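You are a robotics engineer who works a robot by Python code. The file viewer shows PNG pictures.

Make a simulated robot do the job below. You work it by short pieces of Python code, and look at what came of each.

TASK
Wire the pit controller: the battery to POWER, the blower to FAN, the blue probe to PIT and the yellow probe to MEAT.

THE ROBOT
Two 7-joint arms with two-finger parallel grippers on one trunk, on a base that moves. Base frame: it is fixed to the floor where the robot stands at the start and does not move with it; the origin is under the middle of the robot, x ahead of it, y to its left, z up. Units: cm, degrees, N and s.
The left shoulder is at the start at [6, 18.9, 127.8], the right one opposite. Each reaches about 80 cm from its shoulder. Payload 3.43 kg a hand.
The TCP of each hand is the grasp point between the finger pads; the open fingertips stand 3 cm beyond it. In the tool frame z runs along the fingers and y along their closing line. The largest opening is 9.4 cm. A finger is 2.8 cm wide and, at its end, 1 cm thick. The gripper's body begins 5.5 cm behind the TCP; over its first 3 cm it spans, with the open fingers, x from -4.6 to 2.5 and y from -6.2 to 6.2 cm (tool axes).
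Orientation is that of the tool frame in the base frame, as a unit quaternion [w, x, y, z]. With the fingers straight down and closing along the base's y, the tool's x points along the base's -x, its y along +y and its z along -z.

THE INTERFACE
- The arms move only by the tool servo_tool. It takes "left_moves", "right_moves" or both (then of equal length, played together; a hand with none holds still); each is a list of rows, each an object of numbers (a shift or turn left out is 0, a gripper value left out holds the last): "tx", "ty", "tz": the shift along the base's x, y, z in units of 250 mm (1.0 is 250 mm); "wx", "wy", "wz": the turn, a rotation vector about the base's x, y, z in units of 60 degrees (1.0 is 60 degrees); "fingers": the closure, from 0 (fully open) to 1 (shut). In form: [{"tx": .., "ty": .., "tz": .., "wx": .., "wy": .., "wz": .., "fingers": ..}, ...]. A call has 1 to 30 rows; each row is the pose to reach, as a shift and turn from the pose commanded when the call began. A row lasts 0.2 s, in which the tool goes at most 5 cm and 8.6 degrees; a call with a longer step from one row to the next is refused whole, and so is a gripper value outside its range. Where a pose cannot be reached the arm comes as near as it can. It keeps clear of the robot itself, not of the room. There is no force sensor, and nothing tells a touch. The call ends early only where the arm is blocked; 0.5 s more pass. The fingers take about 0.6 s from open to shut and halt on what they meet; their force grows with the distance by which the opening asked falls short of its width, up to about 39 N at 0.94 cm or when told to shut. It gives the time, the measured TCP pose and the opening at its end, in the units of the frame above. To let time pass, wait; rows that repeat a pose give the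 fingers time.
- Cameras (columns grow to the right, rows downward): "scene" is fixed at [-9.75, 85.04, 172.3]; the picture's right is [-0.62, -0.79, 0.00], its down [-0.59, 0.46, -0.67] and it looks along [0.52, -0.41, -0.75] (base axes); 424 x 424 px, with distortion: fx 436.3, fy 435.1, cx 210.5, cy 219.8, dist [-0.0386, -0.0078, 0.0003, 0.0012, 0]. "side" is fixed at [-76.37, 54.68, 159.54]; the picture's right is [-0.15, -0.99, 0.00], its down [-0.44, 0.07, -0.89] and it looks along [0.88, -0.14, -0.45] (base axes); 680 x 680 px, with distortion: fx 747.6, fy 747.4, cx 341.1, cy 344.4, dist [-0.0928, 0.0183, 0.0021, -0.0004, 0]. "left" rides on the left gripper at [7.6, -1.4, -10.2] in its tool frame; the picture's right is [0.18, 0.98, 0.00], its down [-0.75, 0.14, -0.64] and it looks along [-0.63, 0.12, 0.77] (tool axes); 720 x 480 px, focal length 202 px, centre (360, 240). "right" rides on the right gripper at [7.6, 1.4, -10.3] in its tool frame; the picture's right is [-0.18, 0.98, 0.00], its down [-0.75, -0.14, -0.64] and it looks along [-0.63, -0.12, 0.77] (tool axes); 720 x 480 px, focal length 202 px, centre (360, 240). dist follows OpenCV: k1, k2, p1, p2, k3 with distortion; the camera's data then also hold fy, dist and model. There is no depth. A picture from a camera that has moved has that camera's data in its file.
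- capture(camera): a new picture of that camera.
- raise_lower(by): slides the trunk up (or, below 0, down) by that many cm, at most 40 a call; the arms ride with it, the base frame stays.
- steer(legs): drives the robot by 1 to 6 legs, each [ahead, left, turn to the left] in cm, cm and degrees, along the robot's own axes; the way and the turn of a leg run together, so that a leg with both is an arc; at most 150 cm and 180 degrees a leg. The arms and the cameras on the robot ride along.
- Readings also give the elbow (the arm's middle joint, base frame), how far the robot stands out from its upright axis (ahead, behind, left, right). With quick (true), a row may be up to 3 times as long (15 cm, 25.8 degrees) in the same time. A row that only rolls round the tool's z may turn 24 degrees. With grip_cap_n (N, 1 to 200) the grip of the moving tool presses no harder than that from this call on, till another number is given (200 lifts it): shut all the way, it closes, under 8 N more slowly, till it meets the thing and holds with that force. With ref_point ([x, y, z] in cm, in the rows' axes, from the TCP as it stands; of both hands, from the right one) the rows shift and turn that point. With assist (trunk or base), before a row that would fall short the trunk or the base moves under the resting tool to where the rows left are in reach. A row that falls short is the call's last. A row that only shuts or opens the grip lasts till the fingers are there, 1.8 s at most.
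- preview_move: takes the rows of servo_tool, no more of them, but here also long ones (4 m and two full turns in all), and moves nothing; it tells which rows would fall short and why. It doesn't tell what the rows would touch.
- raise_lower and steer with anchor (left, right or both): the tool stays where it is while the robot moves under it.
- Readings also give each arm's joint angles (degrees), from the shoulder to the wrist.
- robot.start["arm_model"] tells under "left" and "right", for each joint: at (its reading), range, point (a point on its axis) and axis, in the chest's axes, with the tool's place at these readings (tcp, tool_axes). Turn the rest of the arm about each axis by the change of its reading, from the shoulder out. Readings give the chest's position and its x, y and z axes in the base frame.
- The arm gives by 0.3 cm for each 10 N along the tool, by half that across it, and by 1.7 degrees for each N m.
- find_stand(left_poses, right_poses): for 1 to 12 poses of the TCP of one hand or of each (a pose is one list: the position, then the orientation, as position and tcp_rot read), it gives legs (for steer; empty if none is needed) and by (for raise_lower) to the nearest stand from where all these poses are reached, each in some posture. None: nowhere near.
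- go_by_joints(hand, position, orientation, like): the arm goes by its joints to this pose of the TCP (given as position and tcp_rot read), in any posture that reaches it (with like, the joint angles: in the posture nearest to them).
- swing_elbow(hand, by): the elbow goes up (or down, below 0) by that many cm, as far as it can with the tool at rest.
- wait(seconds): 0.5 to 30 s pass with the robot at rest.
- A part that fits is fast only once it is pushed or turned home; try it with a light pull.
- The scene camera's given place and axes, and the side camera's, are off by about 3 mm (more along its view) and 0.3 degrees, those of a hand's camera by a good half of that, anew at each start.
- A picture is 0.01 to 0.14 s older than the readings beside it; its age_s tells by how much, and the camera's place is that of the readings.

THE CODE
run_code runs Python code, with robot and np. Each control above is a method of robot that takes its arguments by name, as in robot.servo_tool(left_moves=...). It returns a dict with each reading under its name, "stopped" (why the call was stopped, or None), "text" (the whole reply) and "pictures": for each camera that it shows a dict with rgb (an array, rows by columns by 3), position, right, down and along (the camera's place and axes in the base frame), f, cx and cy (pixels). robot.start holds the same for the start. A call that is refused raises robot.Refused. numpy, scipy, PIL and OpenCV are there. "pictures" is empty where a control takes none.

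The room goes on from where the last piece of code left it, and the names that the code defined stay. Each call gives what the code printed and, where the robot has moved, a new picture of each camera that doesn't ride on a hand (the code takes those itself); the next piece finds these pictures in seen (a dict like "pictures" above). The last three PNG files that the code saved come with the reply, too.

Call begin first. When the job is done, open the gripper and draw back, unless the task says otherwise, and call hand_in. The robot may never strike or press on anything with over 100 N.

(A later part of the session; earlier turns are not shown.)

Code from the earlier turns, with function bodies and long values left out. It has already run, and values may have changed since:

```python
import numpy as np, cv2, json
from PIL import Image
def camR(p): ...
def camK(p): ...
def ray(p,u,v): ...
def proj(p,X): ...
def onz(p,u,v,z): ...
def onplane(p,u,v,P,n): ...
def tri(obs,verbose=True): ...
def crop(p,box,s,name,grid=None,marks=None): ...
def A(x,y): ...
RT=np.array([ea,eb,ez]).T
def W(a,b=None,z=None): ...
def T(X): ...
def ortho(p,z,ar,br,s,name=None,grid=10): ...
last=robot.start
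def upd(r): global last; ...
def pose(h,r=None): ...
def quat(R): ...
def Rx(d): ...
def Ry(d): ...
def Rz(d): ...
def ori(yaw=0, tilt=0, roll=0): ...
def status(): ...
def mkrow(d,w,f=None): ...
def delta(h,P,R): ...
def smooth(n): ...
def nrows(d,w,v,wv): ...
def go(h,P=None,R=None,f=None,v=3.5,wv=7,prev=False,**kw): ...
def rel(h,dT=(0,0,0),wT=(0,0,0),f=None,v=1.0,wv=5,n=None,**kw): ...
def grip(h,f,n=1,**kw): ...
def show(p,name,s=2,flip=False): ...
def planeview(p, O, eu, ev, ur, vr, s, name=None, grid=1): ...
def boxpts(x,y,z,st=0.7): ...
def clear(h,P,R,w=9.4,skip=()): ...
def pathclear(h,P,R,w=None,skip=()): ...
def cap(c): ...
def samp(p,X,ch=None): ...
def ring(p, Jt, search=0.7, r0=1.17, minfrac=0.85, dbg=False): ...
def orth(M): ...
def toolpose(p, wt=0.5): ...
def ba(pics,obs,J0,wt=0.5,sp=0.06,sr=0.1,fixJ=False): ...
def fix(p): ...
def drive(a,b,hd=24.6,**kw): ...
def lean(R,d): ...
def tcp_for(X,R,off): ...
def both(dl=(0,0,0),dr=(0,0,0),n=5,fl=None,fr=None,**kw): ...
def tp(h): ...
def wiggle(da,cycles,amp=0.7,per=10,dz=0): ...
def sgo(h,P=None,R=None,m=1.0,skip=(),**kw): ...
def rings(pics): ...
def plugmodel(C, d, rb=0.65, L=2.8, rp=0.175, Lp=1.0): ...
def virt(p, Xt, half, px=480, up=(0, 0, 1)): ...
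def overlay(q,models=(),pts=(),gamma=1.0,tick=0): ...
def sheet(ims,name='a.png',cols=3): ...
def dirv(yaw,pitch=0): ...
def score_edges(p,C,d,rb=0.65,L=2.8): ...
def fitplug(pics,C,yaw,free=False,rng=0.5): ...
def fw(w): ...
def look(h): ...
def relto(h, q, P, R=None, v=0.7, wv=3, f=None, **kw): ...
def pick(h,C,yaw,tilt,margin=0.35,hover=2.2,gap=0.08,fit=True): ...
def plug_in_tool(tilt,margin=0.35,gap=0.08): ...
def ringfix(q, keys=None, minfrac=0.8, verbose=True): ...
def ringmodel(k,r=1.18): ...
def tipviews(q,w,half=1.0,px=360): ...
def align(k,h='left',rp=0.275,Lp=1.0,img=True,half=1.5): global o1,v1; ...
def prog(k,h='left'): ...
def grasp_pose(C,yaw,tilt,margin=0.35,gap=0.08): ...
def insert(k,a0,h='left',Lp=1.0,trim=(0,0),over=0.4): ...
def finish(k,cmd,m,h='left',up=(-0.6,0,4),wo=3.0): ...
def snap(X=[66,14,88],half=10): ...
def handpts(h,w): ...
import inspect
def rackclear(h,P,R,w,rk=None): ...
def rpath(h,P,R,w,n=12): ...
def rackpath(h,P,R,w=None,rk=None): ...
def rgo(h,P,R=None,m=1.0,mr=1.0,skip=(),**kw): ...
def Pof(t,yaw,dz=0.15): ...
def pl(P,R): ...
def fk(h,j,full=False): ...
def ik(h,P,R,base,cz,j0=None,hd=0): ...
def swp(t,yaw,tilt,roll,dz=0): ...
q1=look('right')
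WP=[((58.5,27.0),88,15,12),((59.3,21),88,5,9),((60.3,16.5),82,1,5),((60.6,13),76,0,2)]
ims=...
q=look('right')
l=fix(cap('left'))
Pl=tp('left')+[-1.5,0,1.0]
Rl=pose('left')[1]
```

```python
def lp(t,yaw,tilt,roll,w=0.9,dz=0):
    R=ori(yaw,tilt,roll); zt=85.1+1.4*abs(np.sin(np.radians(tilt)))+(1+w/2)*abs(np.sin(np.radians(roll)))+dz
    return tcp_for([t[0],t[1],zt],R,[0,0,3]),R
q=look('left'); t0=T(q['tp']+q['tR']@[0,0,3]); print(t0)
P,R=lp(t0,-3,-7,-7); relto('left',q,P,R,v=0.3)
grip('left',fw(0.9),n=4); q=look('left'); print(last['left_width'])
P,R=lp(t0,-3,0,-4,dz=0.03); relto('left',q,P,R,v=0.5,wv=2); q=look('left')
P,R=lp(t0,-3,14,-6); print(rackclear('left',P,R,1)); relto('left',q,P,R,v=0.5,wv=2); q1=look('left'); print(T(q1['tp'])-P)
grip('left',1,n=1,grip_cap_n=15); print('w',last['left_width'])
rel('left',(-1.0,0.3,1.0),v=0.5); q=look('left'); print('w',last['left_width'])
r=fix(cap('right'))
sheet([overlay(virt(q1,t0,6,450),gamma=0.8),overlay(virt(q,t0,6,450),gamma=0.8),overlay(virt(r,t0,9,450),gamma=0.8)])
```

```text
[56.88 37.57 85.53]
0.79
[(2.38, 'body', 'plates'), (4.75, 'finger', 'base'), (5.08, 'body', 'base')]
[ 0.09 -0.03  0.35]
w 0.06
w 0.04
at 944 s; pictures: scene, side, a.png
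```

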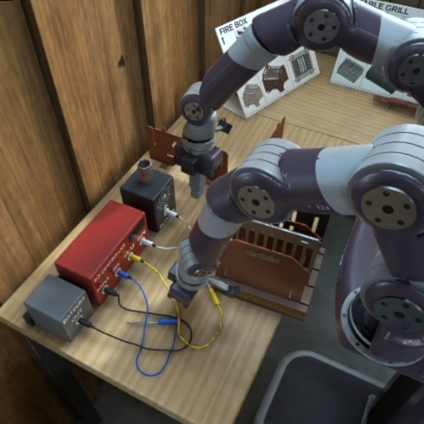

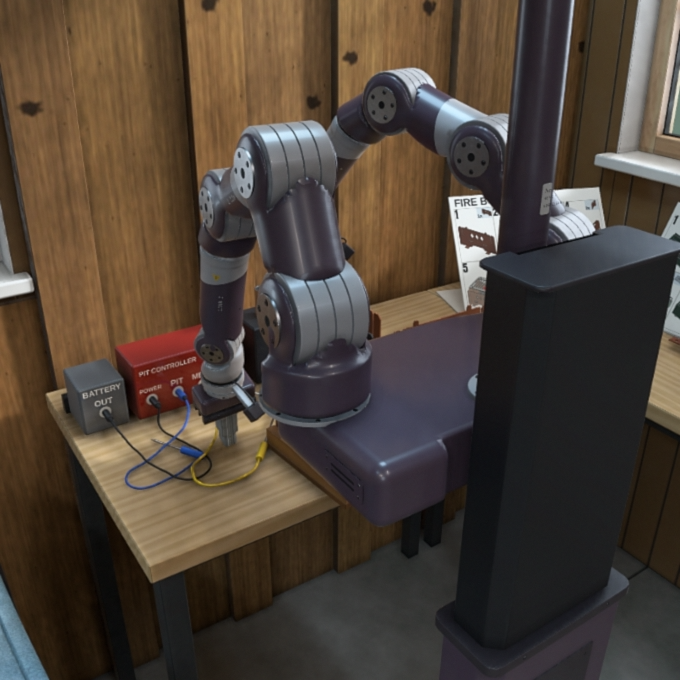

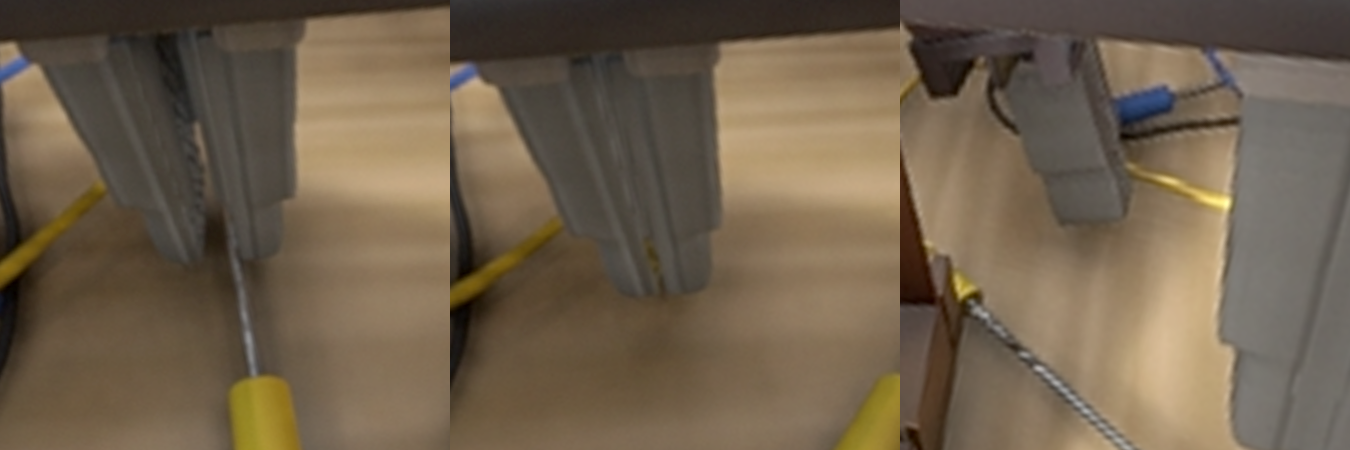

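```python
status()
rgo('left',np.array([57,39,98]),ori(-20,0,-6),v=1.5)
q=look('left'); r=fix(cap('right'))
sheet([ortho(q,85.6,(42,70),(20,48),24,grid=2),ortho(r,85.6,(42,70),(10,38),24,grid=2)])
```

```text
left T [54.99 38.12 88.96] z [ 0.24 -0.11 -0.97] y [ 0.05  0.99 -0.1 ] w 0.04 j [-4.4, 22.5, 82.3, 56.5, 49.5, 6.6, -46.6]
right T [ 61.46  19.98 104.11] z [-0.    0.08 -1.  ] y [-1.    0.04  0.  ] w 0.0 j [-16.7, 41.4, 17.7, 81.4, 7.6, 38.2, -77.1]
base [11.65 24.11] 24.5 chest z 126.1 clock 944.2 02:25
Traceback (most recent call last):
  File "code139", line 2, in <module>
    rgo('left',np.array([57,39,98]),ori(-20,0,-6),v=1.5)
    ~~~^^^^^^^^^^^^^^^^^^^^^^^^^^^^^^^^^^^^^^^^^^^^^^^^^
  File "code122", line 10, in rgo
    return sgo(h,P,R,m=m,skip=('plates','rackbase')+tuple(skip),**kw)
  File "code36", line 4, in sgo
    if c[0]<m: raise RuntimeError('too close %s'%(c,))
               ^^^^^^^^^^^^^^^^^^^^^^^^^^^^^^^^^^^^^^^
RuntimeError: too close (0.63, 'finger', 'table')
at 944 s; pictures: none, as the robot has not moved
```

```python
rgo('left',np.array([57,39,98]),ori(-20,0,-6),m=0.5,v=1.5)
q=look('left'); r=fix(cap('right')); status()
sheet([ortho(q,85.6,(42,70),(20,48),24,grid=2),ortho(r,85.6,(42,70),(10,38),24,grid=2)])
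```

```text
left T [57.13 39.04 97.94] z [-0.03 -0.1  -0.99] y [ 0.34  0.93 -0.11] w 0.04 j [-2.4, 31.2, 42.5, 78.7, 12.2, 29.6, -28.4]
right T [ 61.46  19.98 104.09] z [-0.    0.08 -1.  ] y [-1.    0.04  0.  ] w 0.0 j [-16.7, 41.4, 17.7, 81.5, 7.6, 38.1, -77.1]
base [11.65 24.11] 24.5 chest z 126.1 clock 947.4 02:25
at 947 s; pictures: scene, side, a.png
```

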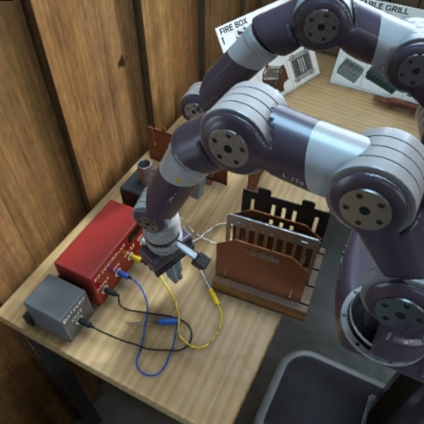

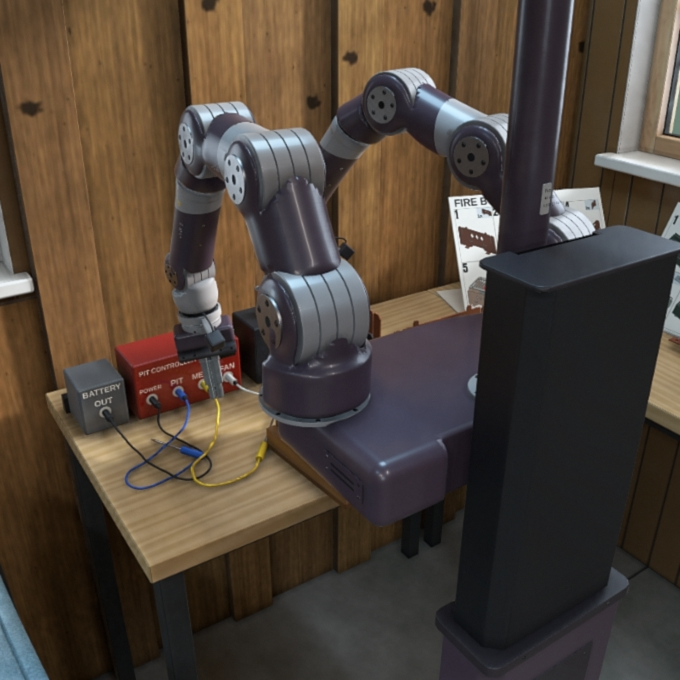

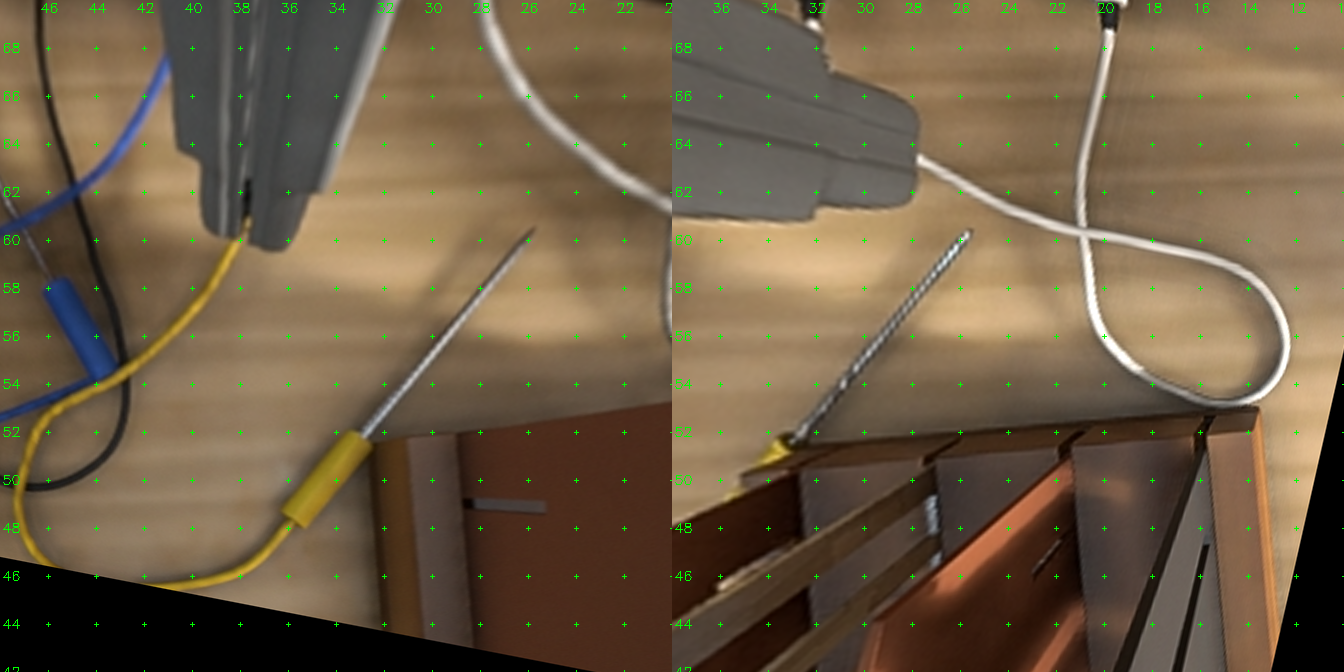

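```python
rgo('left',np.array([57,42,110]),ori(-20,10),v=3)
rgo('right',np.array([60,14,116]),ori(40,15),v=3)
rgo('right',np.array([56,12,117]),ori(0,25),v=3)
r_=drive(-11,30); print(r_['stopped']); status()
np.set_printoptions(precision=1)
B=T(np.r_[last['robot x, y, heading'][:2],0])[:2]
for cz in (118,124):
  for a_ in (26,30,44):
    R=ori(3,50); tipp=np.array([a_,21.5,87.3]); j,e,pts,axs=ik('right',tcp_for(tipp,R,[0,0,3]),R,B,cz)
    tq=[np.dot(np.cross((tipp-pts[i])/100,[45,0,0]),axs[i]) for i in range(7)]
    print(cz,a_,j,'err %.2f'%e,'wrist',pts[5],'elbow',pts[3],'tq',np.array(tq))
np.set_printoptions(precision=2)
```

```text
None
left T [ 34.37  47.79 110.13] z [ 0.16 -0.06 -0.99] y [ 0.34  0.94 -0.  ] w 0.04 j [0.3, 8.7, 40.5, 92.9, 7.1, 28.9, -26.1]
right T [ 33.42  18.06 117.08] z [ 0.42 -0.   -0.91] y [0. 1. 0.] w 0.0 j [-13.4, 2.1, 25.1, 114.2, -21.6, 15.4, 33.3]
base [-10.85  29.97] 24.4 chest z 126.16 clock 955.5 02:27
118 26 [-36.6  28.2  61.4 113.3  26.9 -69.9  13.2] err 0.00 wrist [  8.   20.6 102.4] elbow [ 13.9  24.9 128.7] tq [  4.7 -11.1 -16.2 -14.9   2.   -6.5  -0. ]
118 30 [-29.6  29.2  57.6 109.8  22.2 -65.1   8. ] err 0.00 wrist [ 12.   20.6 102.4] elbow [ 15.8  22.7 129.3] tq [  4.7 -12.  -17.5 -16.4   1.4  -6.6  -0. ]
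118 44 [-17.2  41.6  38.8  95.1  15.3 -45.7  -1.6] err 0.00 wrist [ 26.   20.6 102.4] elbow [ 20.7  18.9 129.1] tq [  4.7 -13.2 -18.3 -18.    0.3  -6.8  -0. ]
124 26 [-36.6  44.4  60.3 103.   26.2 -74.2  15.5] err 0.00 wrist [  8.   20.6 102.4] elbow [ 15.7  26.2 128. ] tq [  4.7 -13.3 -17.4 -14.7   2.3  -6.4  -0. ]
124 30 [-29.6  44.2  57.2  99.8  21.5 -69.4   9.9] err 0.00 wrist [ 12.   20.6 102.4] elbow [ 17.7  23.8 128.9] tq [  4.7 -14.4 -18.8 -16.3   1.6  -6.6  -0. ]
124 44 [-17.2  51.9  41.9  84.6  14.6 -48.4  -0.6] err 0.00 wrist [ 26.   20.6 102.4] elbow [ 22.   19.3 129.3] tq [  4.7 -15.8 -20.  -18.1   0.4  -6.8  -0. ]
at 955 s; pictures: scene, side
```

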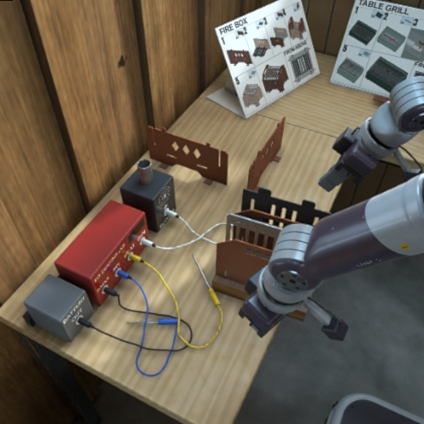

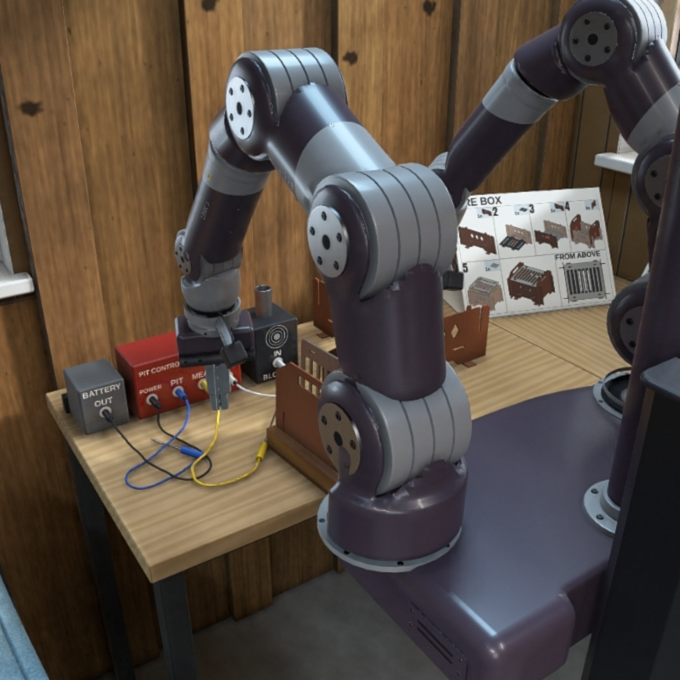

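```python
grip('right',0,n=1)
rgo('right',np.array([23,18,111]),ori(0,30),v=2.5)
rgo('right',np.array([22.5,20.7,93]),ori(4,50),v=2.5)
q=look('right'); l=fix(cap('left')); status()
Image.fromarray(q['rgb']).resize((1440,960),Image.BICUBIC).save('b.png')
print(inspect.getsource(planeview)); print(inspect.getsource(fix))
sheet([ortho(q,88.75,(24,44),(8,36),24,grid=2),ortho(l,88.75,(24,44),(8,36),24,grid=2)])
```

```text
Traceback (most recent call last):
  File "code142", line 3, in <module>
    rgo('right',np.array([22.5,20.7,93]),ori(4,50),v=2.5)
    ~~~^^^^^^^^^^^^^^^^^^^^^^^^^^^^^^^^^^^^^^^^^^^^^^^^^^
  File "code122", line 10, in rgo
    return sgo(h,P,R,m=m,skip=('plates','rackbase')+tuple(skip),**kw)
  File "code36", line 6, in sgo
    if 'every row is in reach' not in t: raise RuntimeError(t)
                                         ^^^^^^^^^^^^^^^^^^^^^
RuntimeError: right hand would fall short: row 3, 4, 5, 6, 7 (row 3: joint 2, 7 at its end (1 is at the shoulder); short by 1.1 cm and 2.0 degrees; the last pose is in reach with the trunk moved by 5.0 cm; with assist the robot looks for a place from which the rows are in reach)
at 958 s; pictures: scene, side
```

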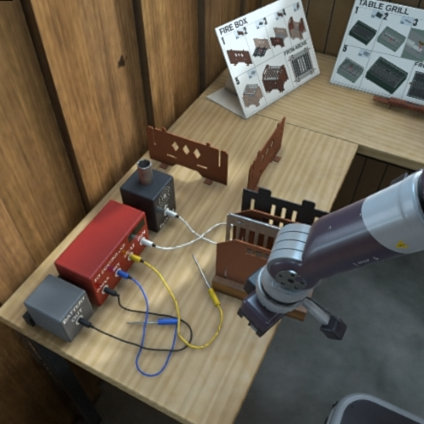

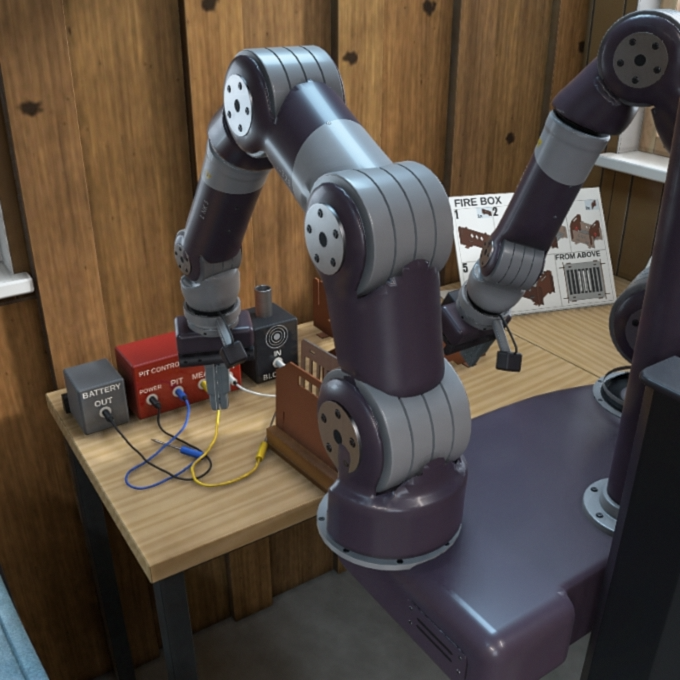

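```python
status(); print(last['right_elbow'])
for P,R in [([22.5,20.7,93],ori(4,50)),([23.5,20.7,93],ori(4,40)),([23,18,100],ori(0,30))]:
    print(go('right',np.array(P),R,prev=True)); print(ik('right',P,R,B,last['chest position'][2])[:3:2])
```

```text
left T [ 34.67  47.73 110.09] z [ 0.16 -0.06 -0.99] y [ 0.34  0.94 -0.  ] w 0.04 j [0.3, 10.0, 38.7, 94.0, 7.3, 28.3, -26.2]
right T [ 22.85  17.77 111.15] z [ 0.5  -0.01 -0.86] y [ 0.    1.   -0.01] w 9.39 j [-21.8, -18.9, 50.2, 128.5, -126.1, 13.6, 145.8]
base [-10.84  29.96] 24.4 chest z 126.27 clock 958.3 02:27
[-4.99, 12.14, 153.2]
right hand would fall short: row 3, 4, 5, 6, 7 (row 3: joint 2, 7 at its end (1 is at the shoulder); short by 1.1 cm and 2.0 degrees; the last pose is in reach with the trunk moved by 5.0 cm; with assist the robot looks for a place from which the rows are in reach)
(array([-36.4 ,  40.63,  62.51, 106.74,  25.01, -76.38,  15.89]), array([[ -4.87,  10.97, 116.29],
       [ -4.87,  10.96, 126.29],
       [  3.45,  17.09, 138.35],
       [ 15.26,  25.8 , 131.37],
       [ 14.21,  25.03, 122.13],
       [  6.84,  19.6 , 106.18],
       [ 12.19,  19.98, 101.68]]))
right hand would fall short: row 5, 6, 7 (row 5: joint 2, 7 at its end (1 is at the shoulder); short by 2.1 cm and 2.0 degrees; another posture of the arm reaches the last pose; with assist the robot looks for a place from which the rows are in reach)
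(array([-30.05,  34.42,  58.75, 109.1 ,  18.94, -60.65,  10.95]), array([[ -4.87,  10.97, 116.29],
       [ -4.87,  10.96, 126.29],
       [  2.9 ,  15.44, 139.39],
       [ 16.45,  23.29, 135.06],
       [ 16.39,  23.26, 125.73],
       [ 10.36,  19.78, 108.71],
       [ 14.85,  20.1 , 103.34]]))
every row is in reach
(array([-21.76,  13.12,  52.98, 122.36,  17.62, -37.97,   4.99]), array([[ -4.87,  10.97, 116.29],
       [ -4.87,  10.96, 126.29],
       [ -1.53,  12.28, 141.76],
       [ 13.26,  18.18, 145.02],
       [ 15.26,  18.99, 135.95],
       [ 12.75,  18.  , 117.75],
       [ 16.25,  18.  , 111.69]]))
at 958 s; pictures: scene, side
```

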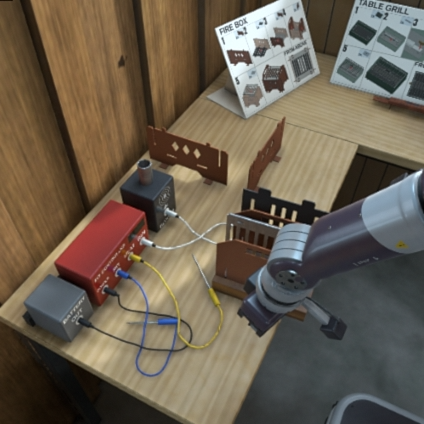

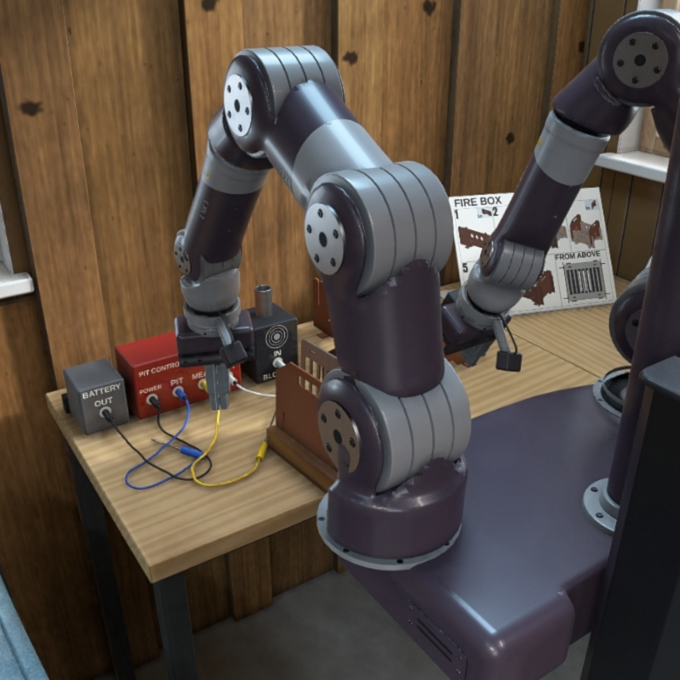

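```python
cz=last['chest position'][2]; j0=np.array(last['right_joint angles'])
Pt=np.array([22.,17.,110.]); Rt_=ori(0,35)
j1,e,_,_=ik('right',Pt,Rt_,B,cz,[-22,0,52,125,18,-30,5]); print(j1,e)
mn=99
for s_ in np.linspace(0,1,11):
    p,r_=fk('right',j0+(j1-j0)*s_); P=p+[B[0],B[1],cz]; R=RT@r_; c=rackclear('right',P,R,9.4)[0]; mn=min(mn,c[0]); print(P,c)
if mn>3:
    v_=pl(Pt,Rt_); r_=upd(robot.go_by_joints(hand='right',position=v_[:3],orientation=v_[3:],like=[float(a_) for a_ in j1])); print(r_['stopped']); status()
    print(go('right',np.array([22.5,20.7,93]),ori(4,50),prev=True))
```

```text
[-21.8   -6.38  40.25 140.05  25.79 -29.43  -4.71] 8.228779658025879e-05
[ 22.77  17.83 111.17] (6.65, 'finger', 'plates')
[ 20.49  17.78 109.87] (7.85, 'finger', 'plates')
[ 18.53  18.42 108.97] (9.64, 'finger', 'plates')
[ 17.12  19.51 108.46] (11.09, 'finger', 'plates')
[ 16.44  20.76 108.29] (11.81, 'finger', 'plates')
[ 16.52  21.86 108.39] (11.65, 'finger', 'plates')
[ 17.27  22.51 108.65] (10.68, 'finger', 'plates')
[ 18.49  22.44 108.99] (9.31, 'finger', 'plates')
[ 19.92  21.52 109.35] (7.97, 'finger', 'plates')
[ 21.2   19.68 109.68] (7.18, 'finger', 'plates')
[ 22.  17. 110.] (6.57, 'finger', 'plates')
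None
left T [ 34.66  47.74 110.09] z [ 0.16 -0.06 -0.99] y [ 0.34  0.94 -0.  ] w 0.04 j [0.3, 10.0, 38.7, 94.0, 7.3, 28.3, -26.2]
right T [ 21.93  17.03 109.9 ] z [ 0.57  0.01 -0.82] y [-0.    1.    0.01] w 9.39 j [-21.4, -13.7, 47.9, 135.8, 27.7, -26.0, -7.5]
base [-10.84  29.96] 24.4 chest z 126.27 clock 961.5 02:27
right hand would fall short: row 4, 5, 6, 7 (row 4: the arm would meet the robot's body; short by 1.9 cm and 2.0 degrees; the last pose is in reach with the trunk moved by 5.0 cm; with assist the robot looks for a place from which the rows are in reach)
at 962 s; pictures: scene, side
```

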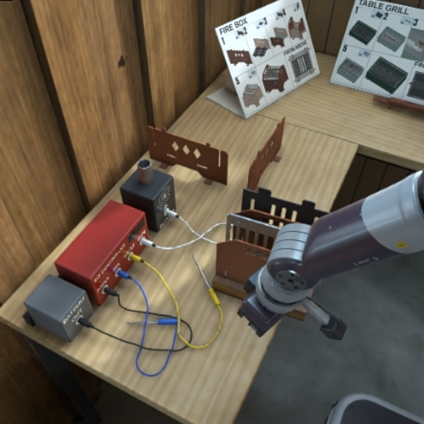

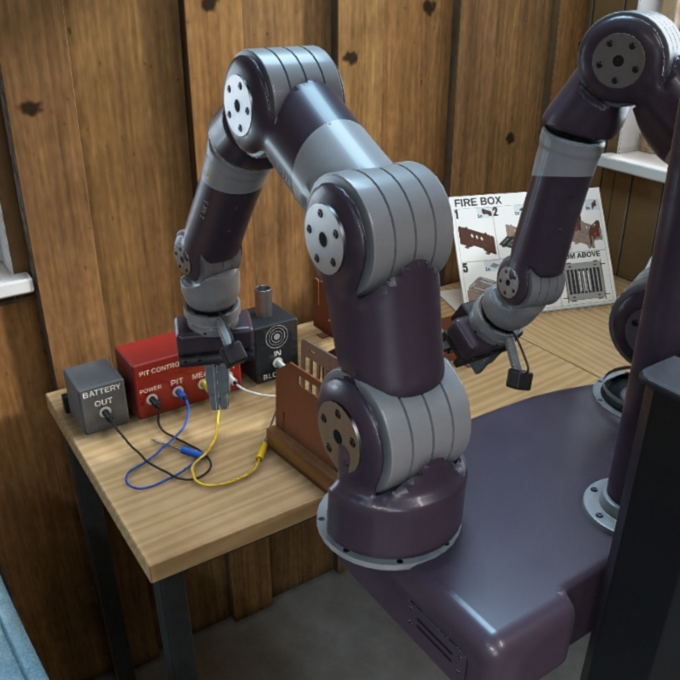

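```python
rgo('right',np.array([23.5,20.7,91.5]),ori(4,35),v=2.5)
q=look('right'); l=fix(cap('left')); status()
Image.fromarray(q['rgb']).resize((1440,960),Image.BICUBIC).save('b.png')
sheet([ortho(q,88.75,(24,44),(8,36),24,grid=2),ortho(l,88.75,(24,44),(8,36),24,grid=2)])
for tl in (45,50): print(go('right',np.array([26,21,88.8]),ori(4,tl),prev=True))
```

```text
left T [ 34.68  47.76 110.08] z [ 0.16 -0.06 -0.99] y [ 0.34  0.94 -0.  ] w 0.04 j [0.3, 9.9, 38.8, 94.1, 7.3, 28.3, -26.2]
right T [23.46 20.71 91.71] z [ 0.57  0.03 -0.82] y [-0.07  1.   -0.01] w 9.39 j [-28.9, 22.9, 73.6, 96.4, 19.9, -46.8, 6.9]
base [-10.84  29.96] 24.4 chest z 126.27 clock 964.5 02:28
every row is in reach
every row is in reach
at 964 s; pictures: scene, side, b.png, a.png
```

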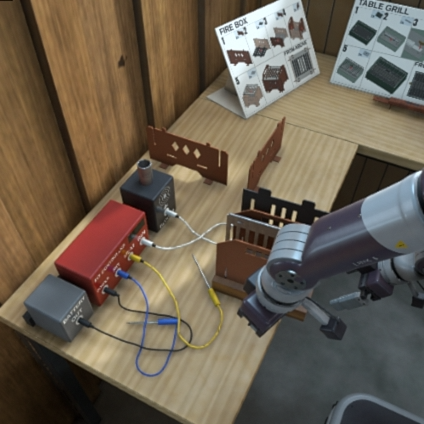

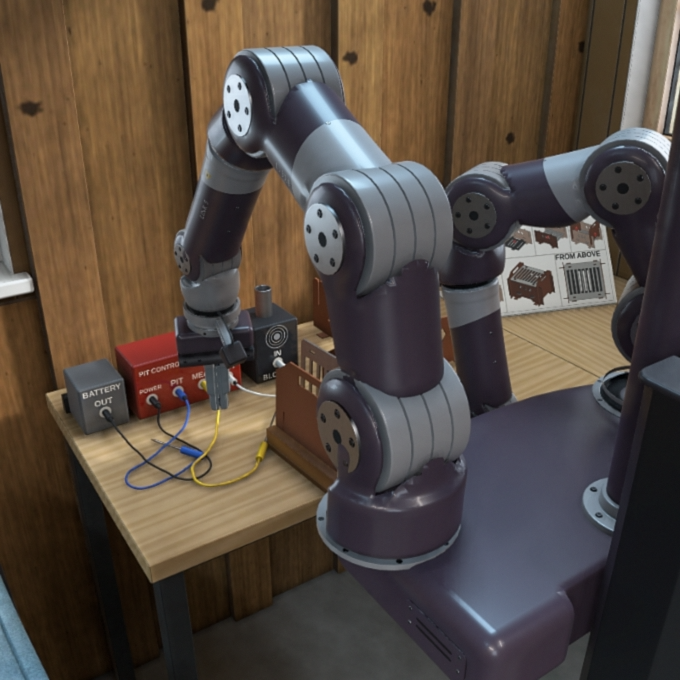

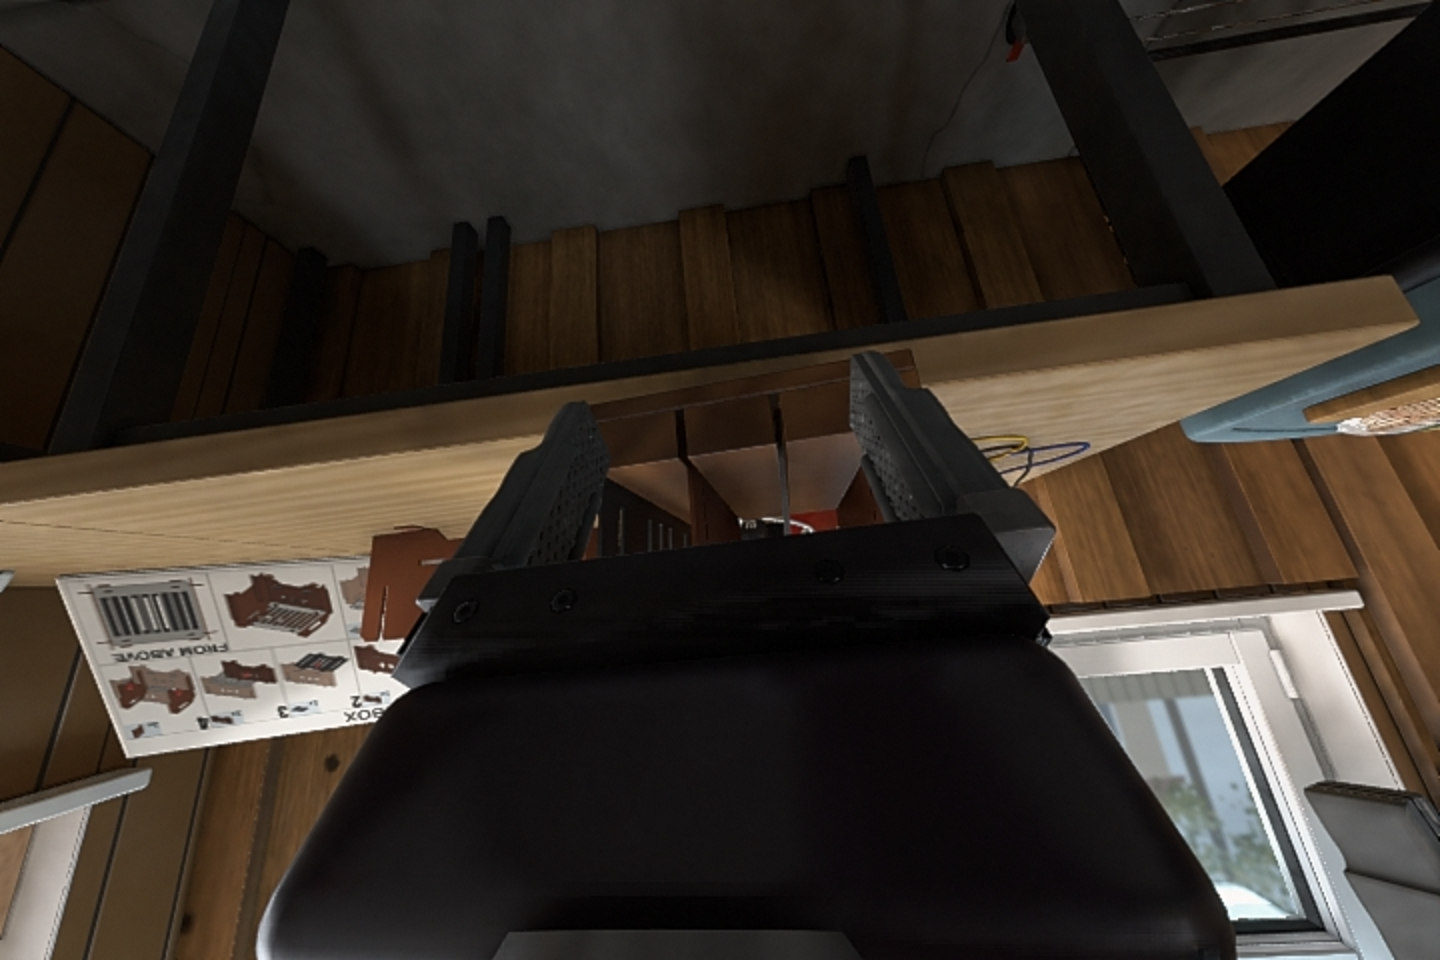

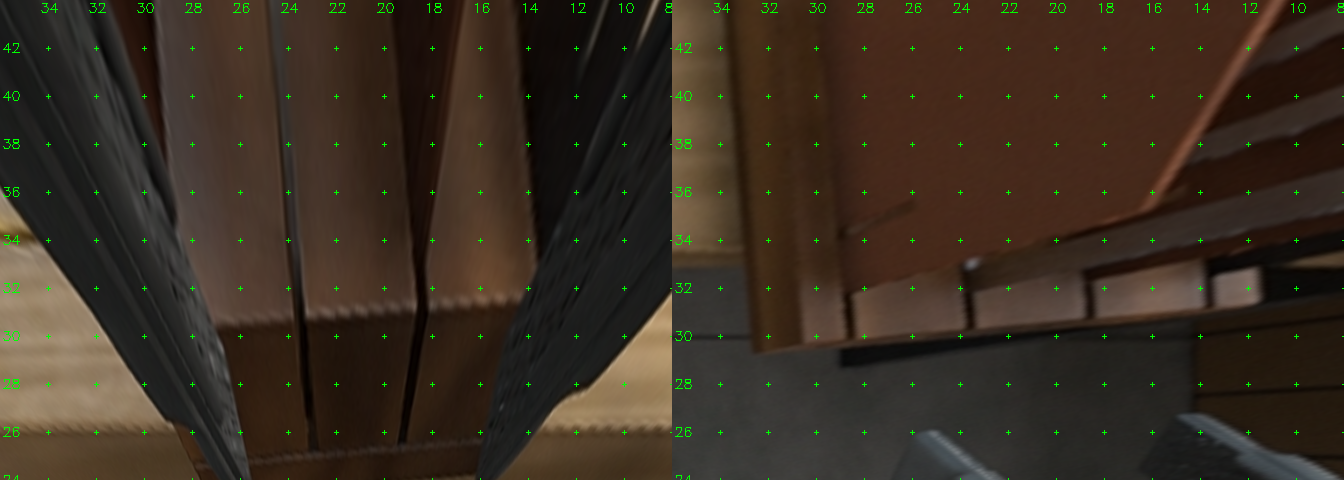

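```python
Pv=np.array([51,45,104.]); Rv=ori(-62,25,10); print(ik('left',Pv,Rv,B,cz,last['left_joint angles'])[:2])
grip('left',0,n=1,grip_cap_n=200)
rgo('left',Pv,Rv,v=3)
OFF=[-1.4,0,3]; TL=47
def pp(a_,b_,yaw,z=87.6):
    R=ori(yaw,TL); return tcp_for([a_,b_,z],R,OFF),R
P,R=pp(29.5,21.0,4.6); print(rackclear('right',P,R,9.4)); rgo('right',P,R,mr=0.05,v=1.0)
q=look('right'); l=fix(cap('left')); status(); print(T(q['tp']+q['tR']@OFF))
sheet([ortho(l,85.3,(26,76),(0,50),14,grid=2),overlay(virt(q,[30.6,21.1,87.4],9,700),[],[[30.6,21.1,88.75],[30.6,21.1,85]],gamma=0.6)])
```

```text
(array([   2.81,   51.85,   12.18,   73.75,   41.21,   28.7 , -101.3 ]), np.float64(1.6404999233872926e-05))
[(0.84, 'finger', 'base'), (0.84, 'finger', 'plates'), (4.88, 'body', 'plates')]
left T [ 51.01  45.2  104.01] z [ 0.34 -0.3  -0.89] y [0.87 0.46 0.17] w 9.41 j [3.1, 40.1, 39.1, 53.3, 36.0, 32.6, -95.3]
right T [26.55 20.86 88.54] z [ 0.73  0.06 -0.68] y [-0.08  1.    0.  ] w 9.39 j [-27.4, 38.5, 74.5, 84.5, 18.1, -63.7, 7.5]
base [-10.84  29.96] 24.4 chest z 126.48 clock 969.9 02:28
[29.64 21.11 87.54]
at 970 s; pictures: scene, side, a.png
```

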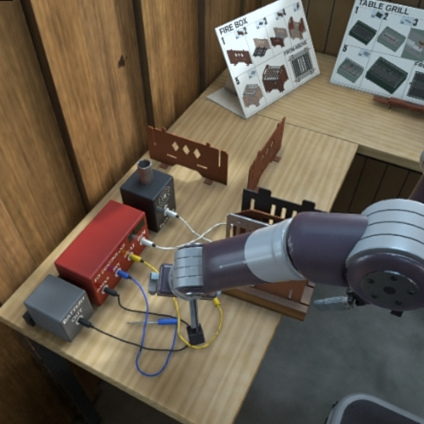

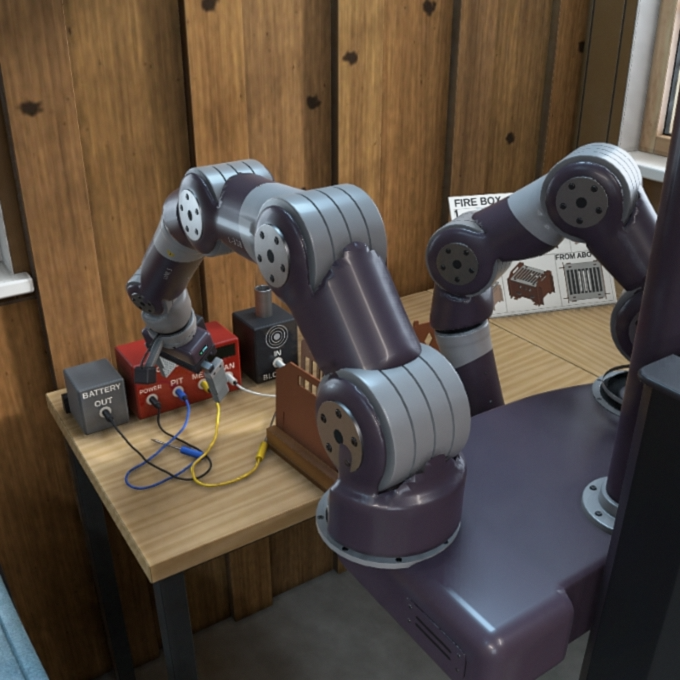

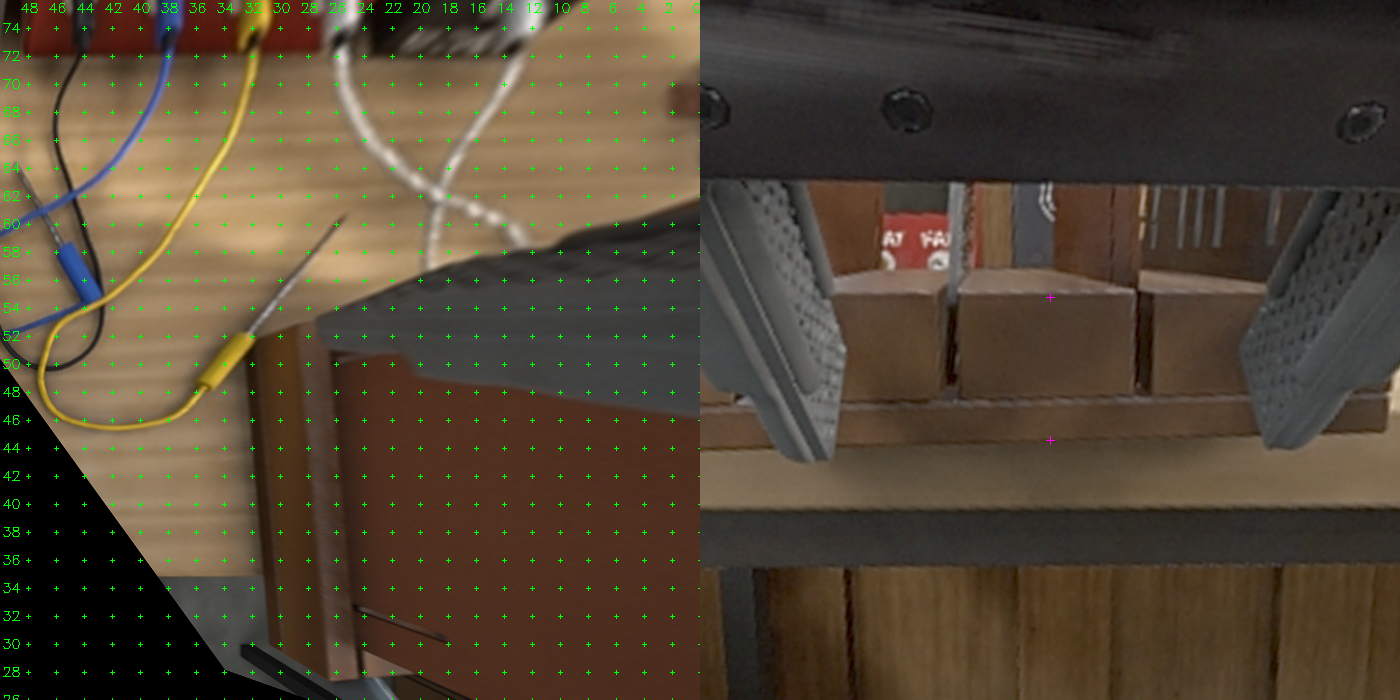

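```python
c0=T(pose('right')[0]+pose('right')[1]@OFF); cm=c0.copy(); ycmd=4.6
def pstat():
    p,R=pose('right'); c=T(p+R@OFF); y=T(R[:,1]); z=T(R[:,2])
    print('contact',c,'lag',cm-c,'yaw %.1f tilt %.1f'%(np.degrees(np.arctan2(-y[0],y[1])),np.degrees(np.arccos(-z[2]))),'w',last['right_width'],last['stopped']); return c
def pushstep(da,db,dyaw=0,dz=0,n=None):
    global cm,ycmd
    p,R=pose('right'); rp=[float(v_) for v_ in R@OFF]
    n=n or max(3,int(abs(da)/0.25))
    r_=rel('right',(da,db,dz),(0,0,dyaw),n=n,ref_point=rp); cm=cm+[da,db,dz]; ycmd+=dyaw
    return pstat()
for da in (1.0,0.5,0.5,0.5,0.5):
    c=pushstep(da,da*0.1)
    if (cm-c)[0]>1.6 or last['stopped']: break
q=look('right'); l=fix(cap('left'))
sheet([ortho(l,85.3,(26,76),(0,50),14,grid=2),overlay(virt(q,c,9,700),[],[[c[0],c[1],88.75],[c[0],c[1],85]],gamma=0.6)])
```

```text
contact [30.45 21.03 87.46] lag [0.24 0.19 0.06] yaw 4.9 tilt 46.9 w 9.39 None
contact [30.45 21.04 87.46] lag [0.74 0.23 0.06] yaw 5.1 tilt 46.7 w 9.39 None
contact [30.92 21.14 87.44] lag [0.77 0.18 0.09] yaw 5.0 tilt 46.6 w 9.39 None
contact [31.32 21.11 87.57] lag [ 0.88  0.26 -0.05] yaw 4.8 tilt 46.5 w 9.39 None
contact [31.6  21.08 87.55] lag [ 1.09  0.34 -0.03] yaw 4.9 tilt 46.5 w 9.39 None
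at 975 s; pictures: scene, side, a.png
```

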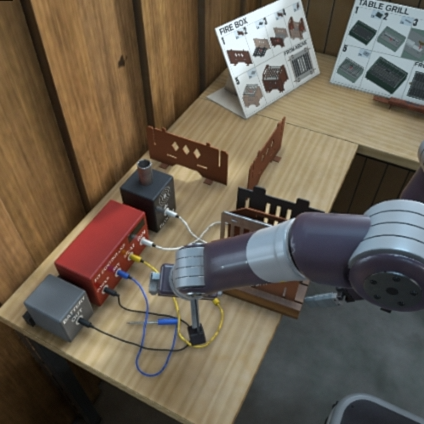

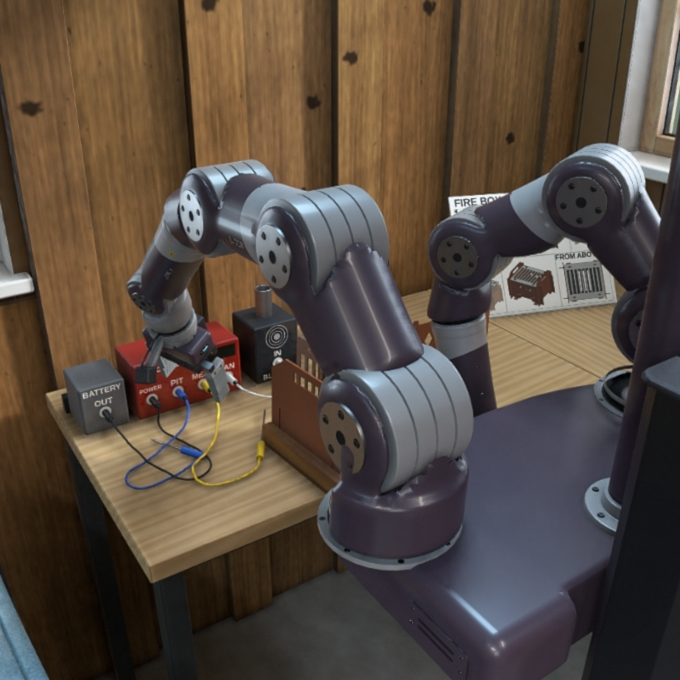

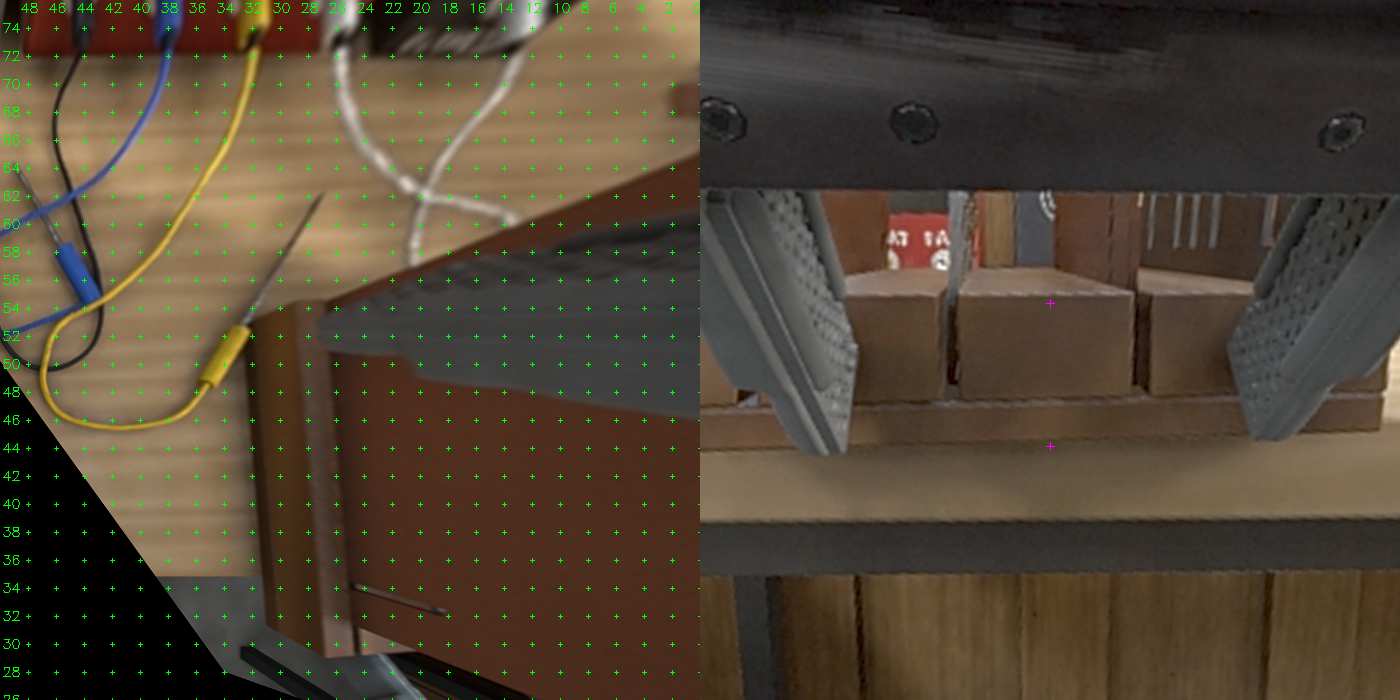

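```python
for i in range(4):
    c=pushstep(1.0,0.12,-0.45,n=4)
    if (cm-c)[0]>1.7 or last['stopped']: break
q=look('right'); l=fix(cap('left')); s=cap('scene')
sheet([ortho(l,85.3,(26,76),(0,50),14,grid=2),ortho(s,85.3,(26,76),(0,50),14,grid=2)])
Image.fromarray(overlay(virt(q,c,9,600),[],[[c[0],c[1],88.75],[c[0],c[1],85]],gamma=0.6)).save('b.png')
```

```text
contact [32.9  21.37 87.58] lag [ 0.79  0.17 -0.06] yaw 4.7 tilt 46.5 w 9.38 None
contact [33.72 21.44 87.5 ] lag [0.97 0.22 0.02] yaw 4.0 tilt 46.5 w 9.38 None
contact [35.   21.54 87.52] lag [0.69 0.24 0.  ] yaw 3.6 tilt 46.5 w 9.38 None
contact [35.75 21.68 87.53] lag [ 0.94  0.22 -0.01] yaw 3.1 tilt 46.5 w 9.39 None
at 981 s; pictures: scene, side, a.png, b.png
```

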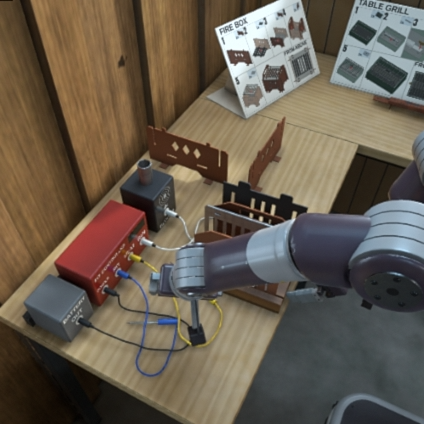

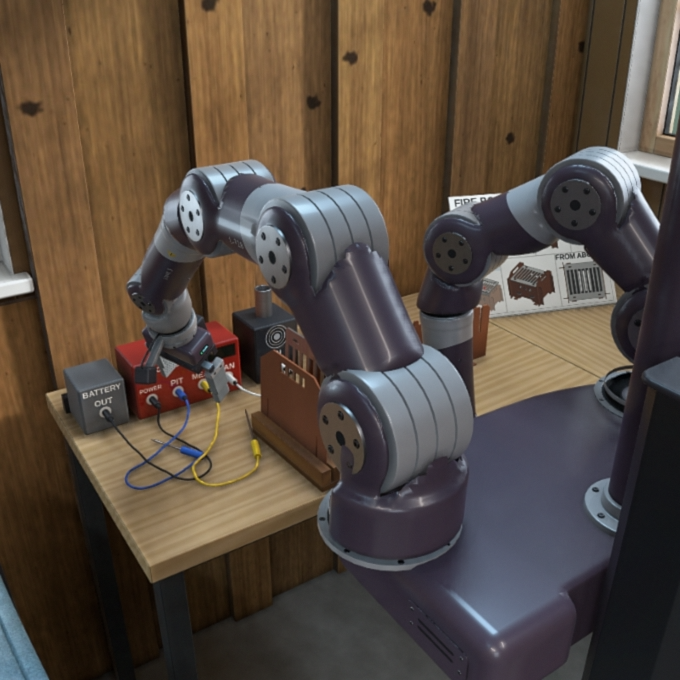

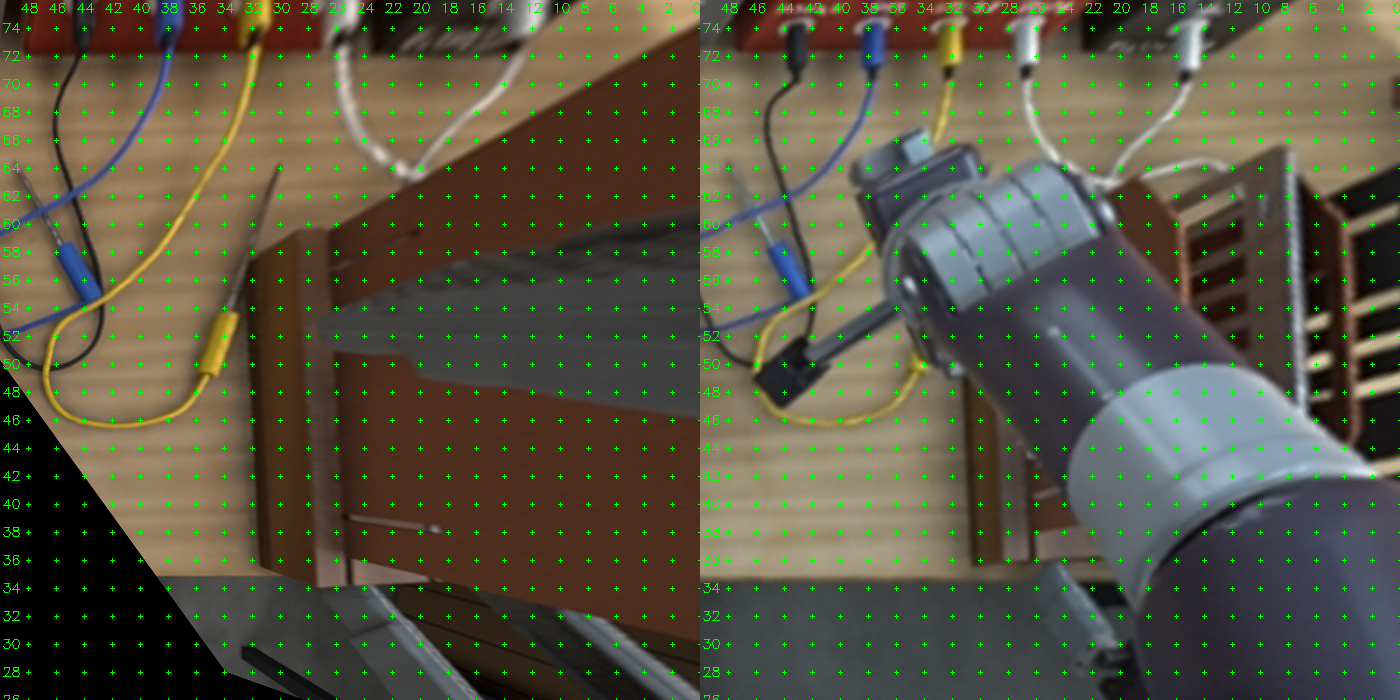

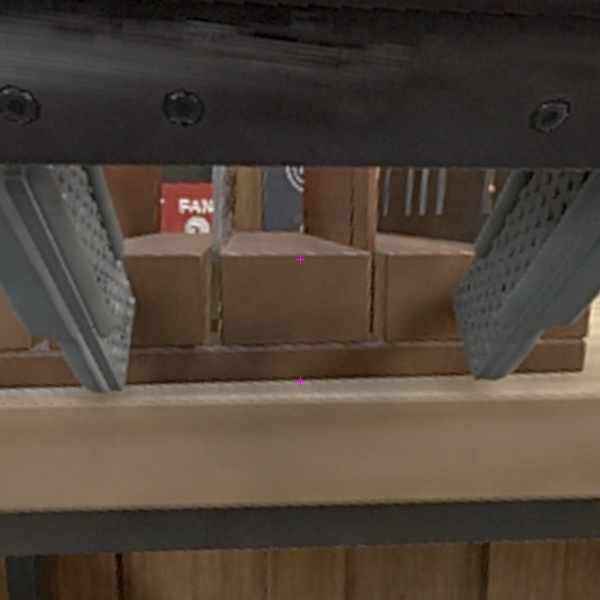

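```python
c=pushstep(-2.6,-0.2,dz=0.6,n=6)
RK=dict(o=np.array([57.4,32.4]),yaw=2.6)
r_=drive(-2.5,30,anchor='right'); print(r_['stopped']); status()
B=T(np.r_[last['robot x, y, heading'][:2],0])[:2]; cz=last['chest position'][2]
for Pv,Rv in [([64,42,108],ori(-90,15,15)),([64,40,110],ori(-100,15,20)),([65,42,109],ori(-95,20,25))]:
    j,e,pts,_=ik('left',Pv,Rv,B,cz,last['left_joint angles']); print(j,e,'cam',np.array(Pv)+T(Rv@[7.6,-1.4,-10.2]),rackclear('left',Pv,Rv,9.4)[0],clear('left',Pv,Rv,9.4,skip=('plates','rackbase'))[0])
```

```text
contact [33.9  21.67 88.18] lag [ 0.19  0.04 -0.06] yaw 3.1 tilt 47.0 w 9.39 None
None
left T [ 58.46  45.31 104.  ] z [ 0.34 -0.3  -0.89] y [0.87 0.46 0.17] w 9.41 j [3.1, 39.9, 39.2, 53.5, 36.1, 32.6, -95.4]
right T [30.77 21.58 89.17] z [ 0.73  0.04 -0.68] y [-0.05  1.    0.  ] w 9.39 j [-36.2, 36.6, 76.6, 87.9, 25.9, -65.6, 12.6]
base [-3.53 30.18] 24.5 chest z 126.44 clock 984.5 02:30
[  -1.66   66.94    0.14   48.62   19.1    50.49 -100.75] 0.00013635574372202982 cam [ 60.61  51.98 115.25] (9.91, 'finger', 'plates') (9.78, 'finger', 'ctl')
[  -2.61   63.33    1.36   51.21   23.57   48.63 -113.35] 0.00011009712646787233 cam [ 61.78  50.53 116.93] (8.83, 'finger', 'plates') (12.19, 'finger', 'ctl')
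[   0.78   61.85    4.9    53.52   34.54   42.24 -122.65] 5.9009944718292145e-05 cam [ 61.72  52.96 114.74] (10.41, 'finger', 'plates') (11.52, 'finger', 'ctl')
at 985 s; pictures: scene, side
```

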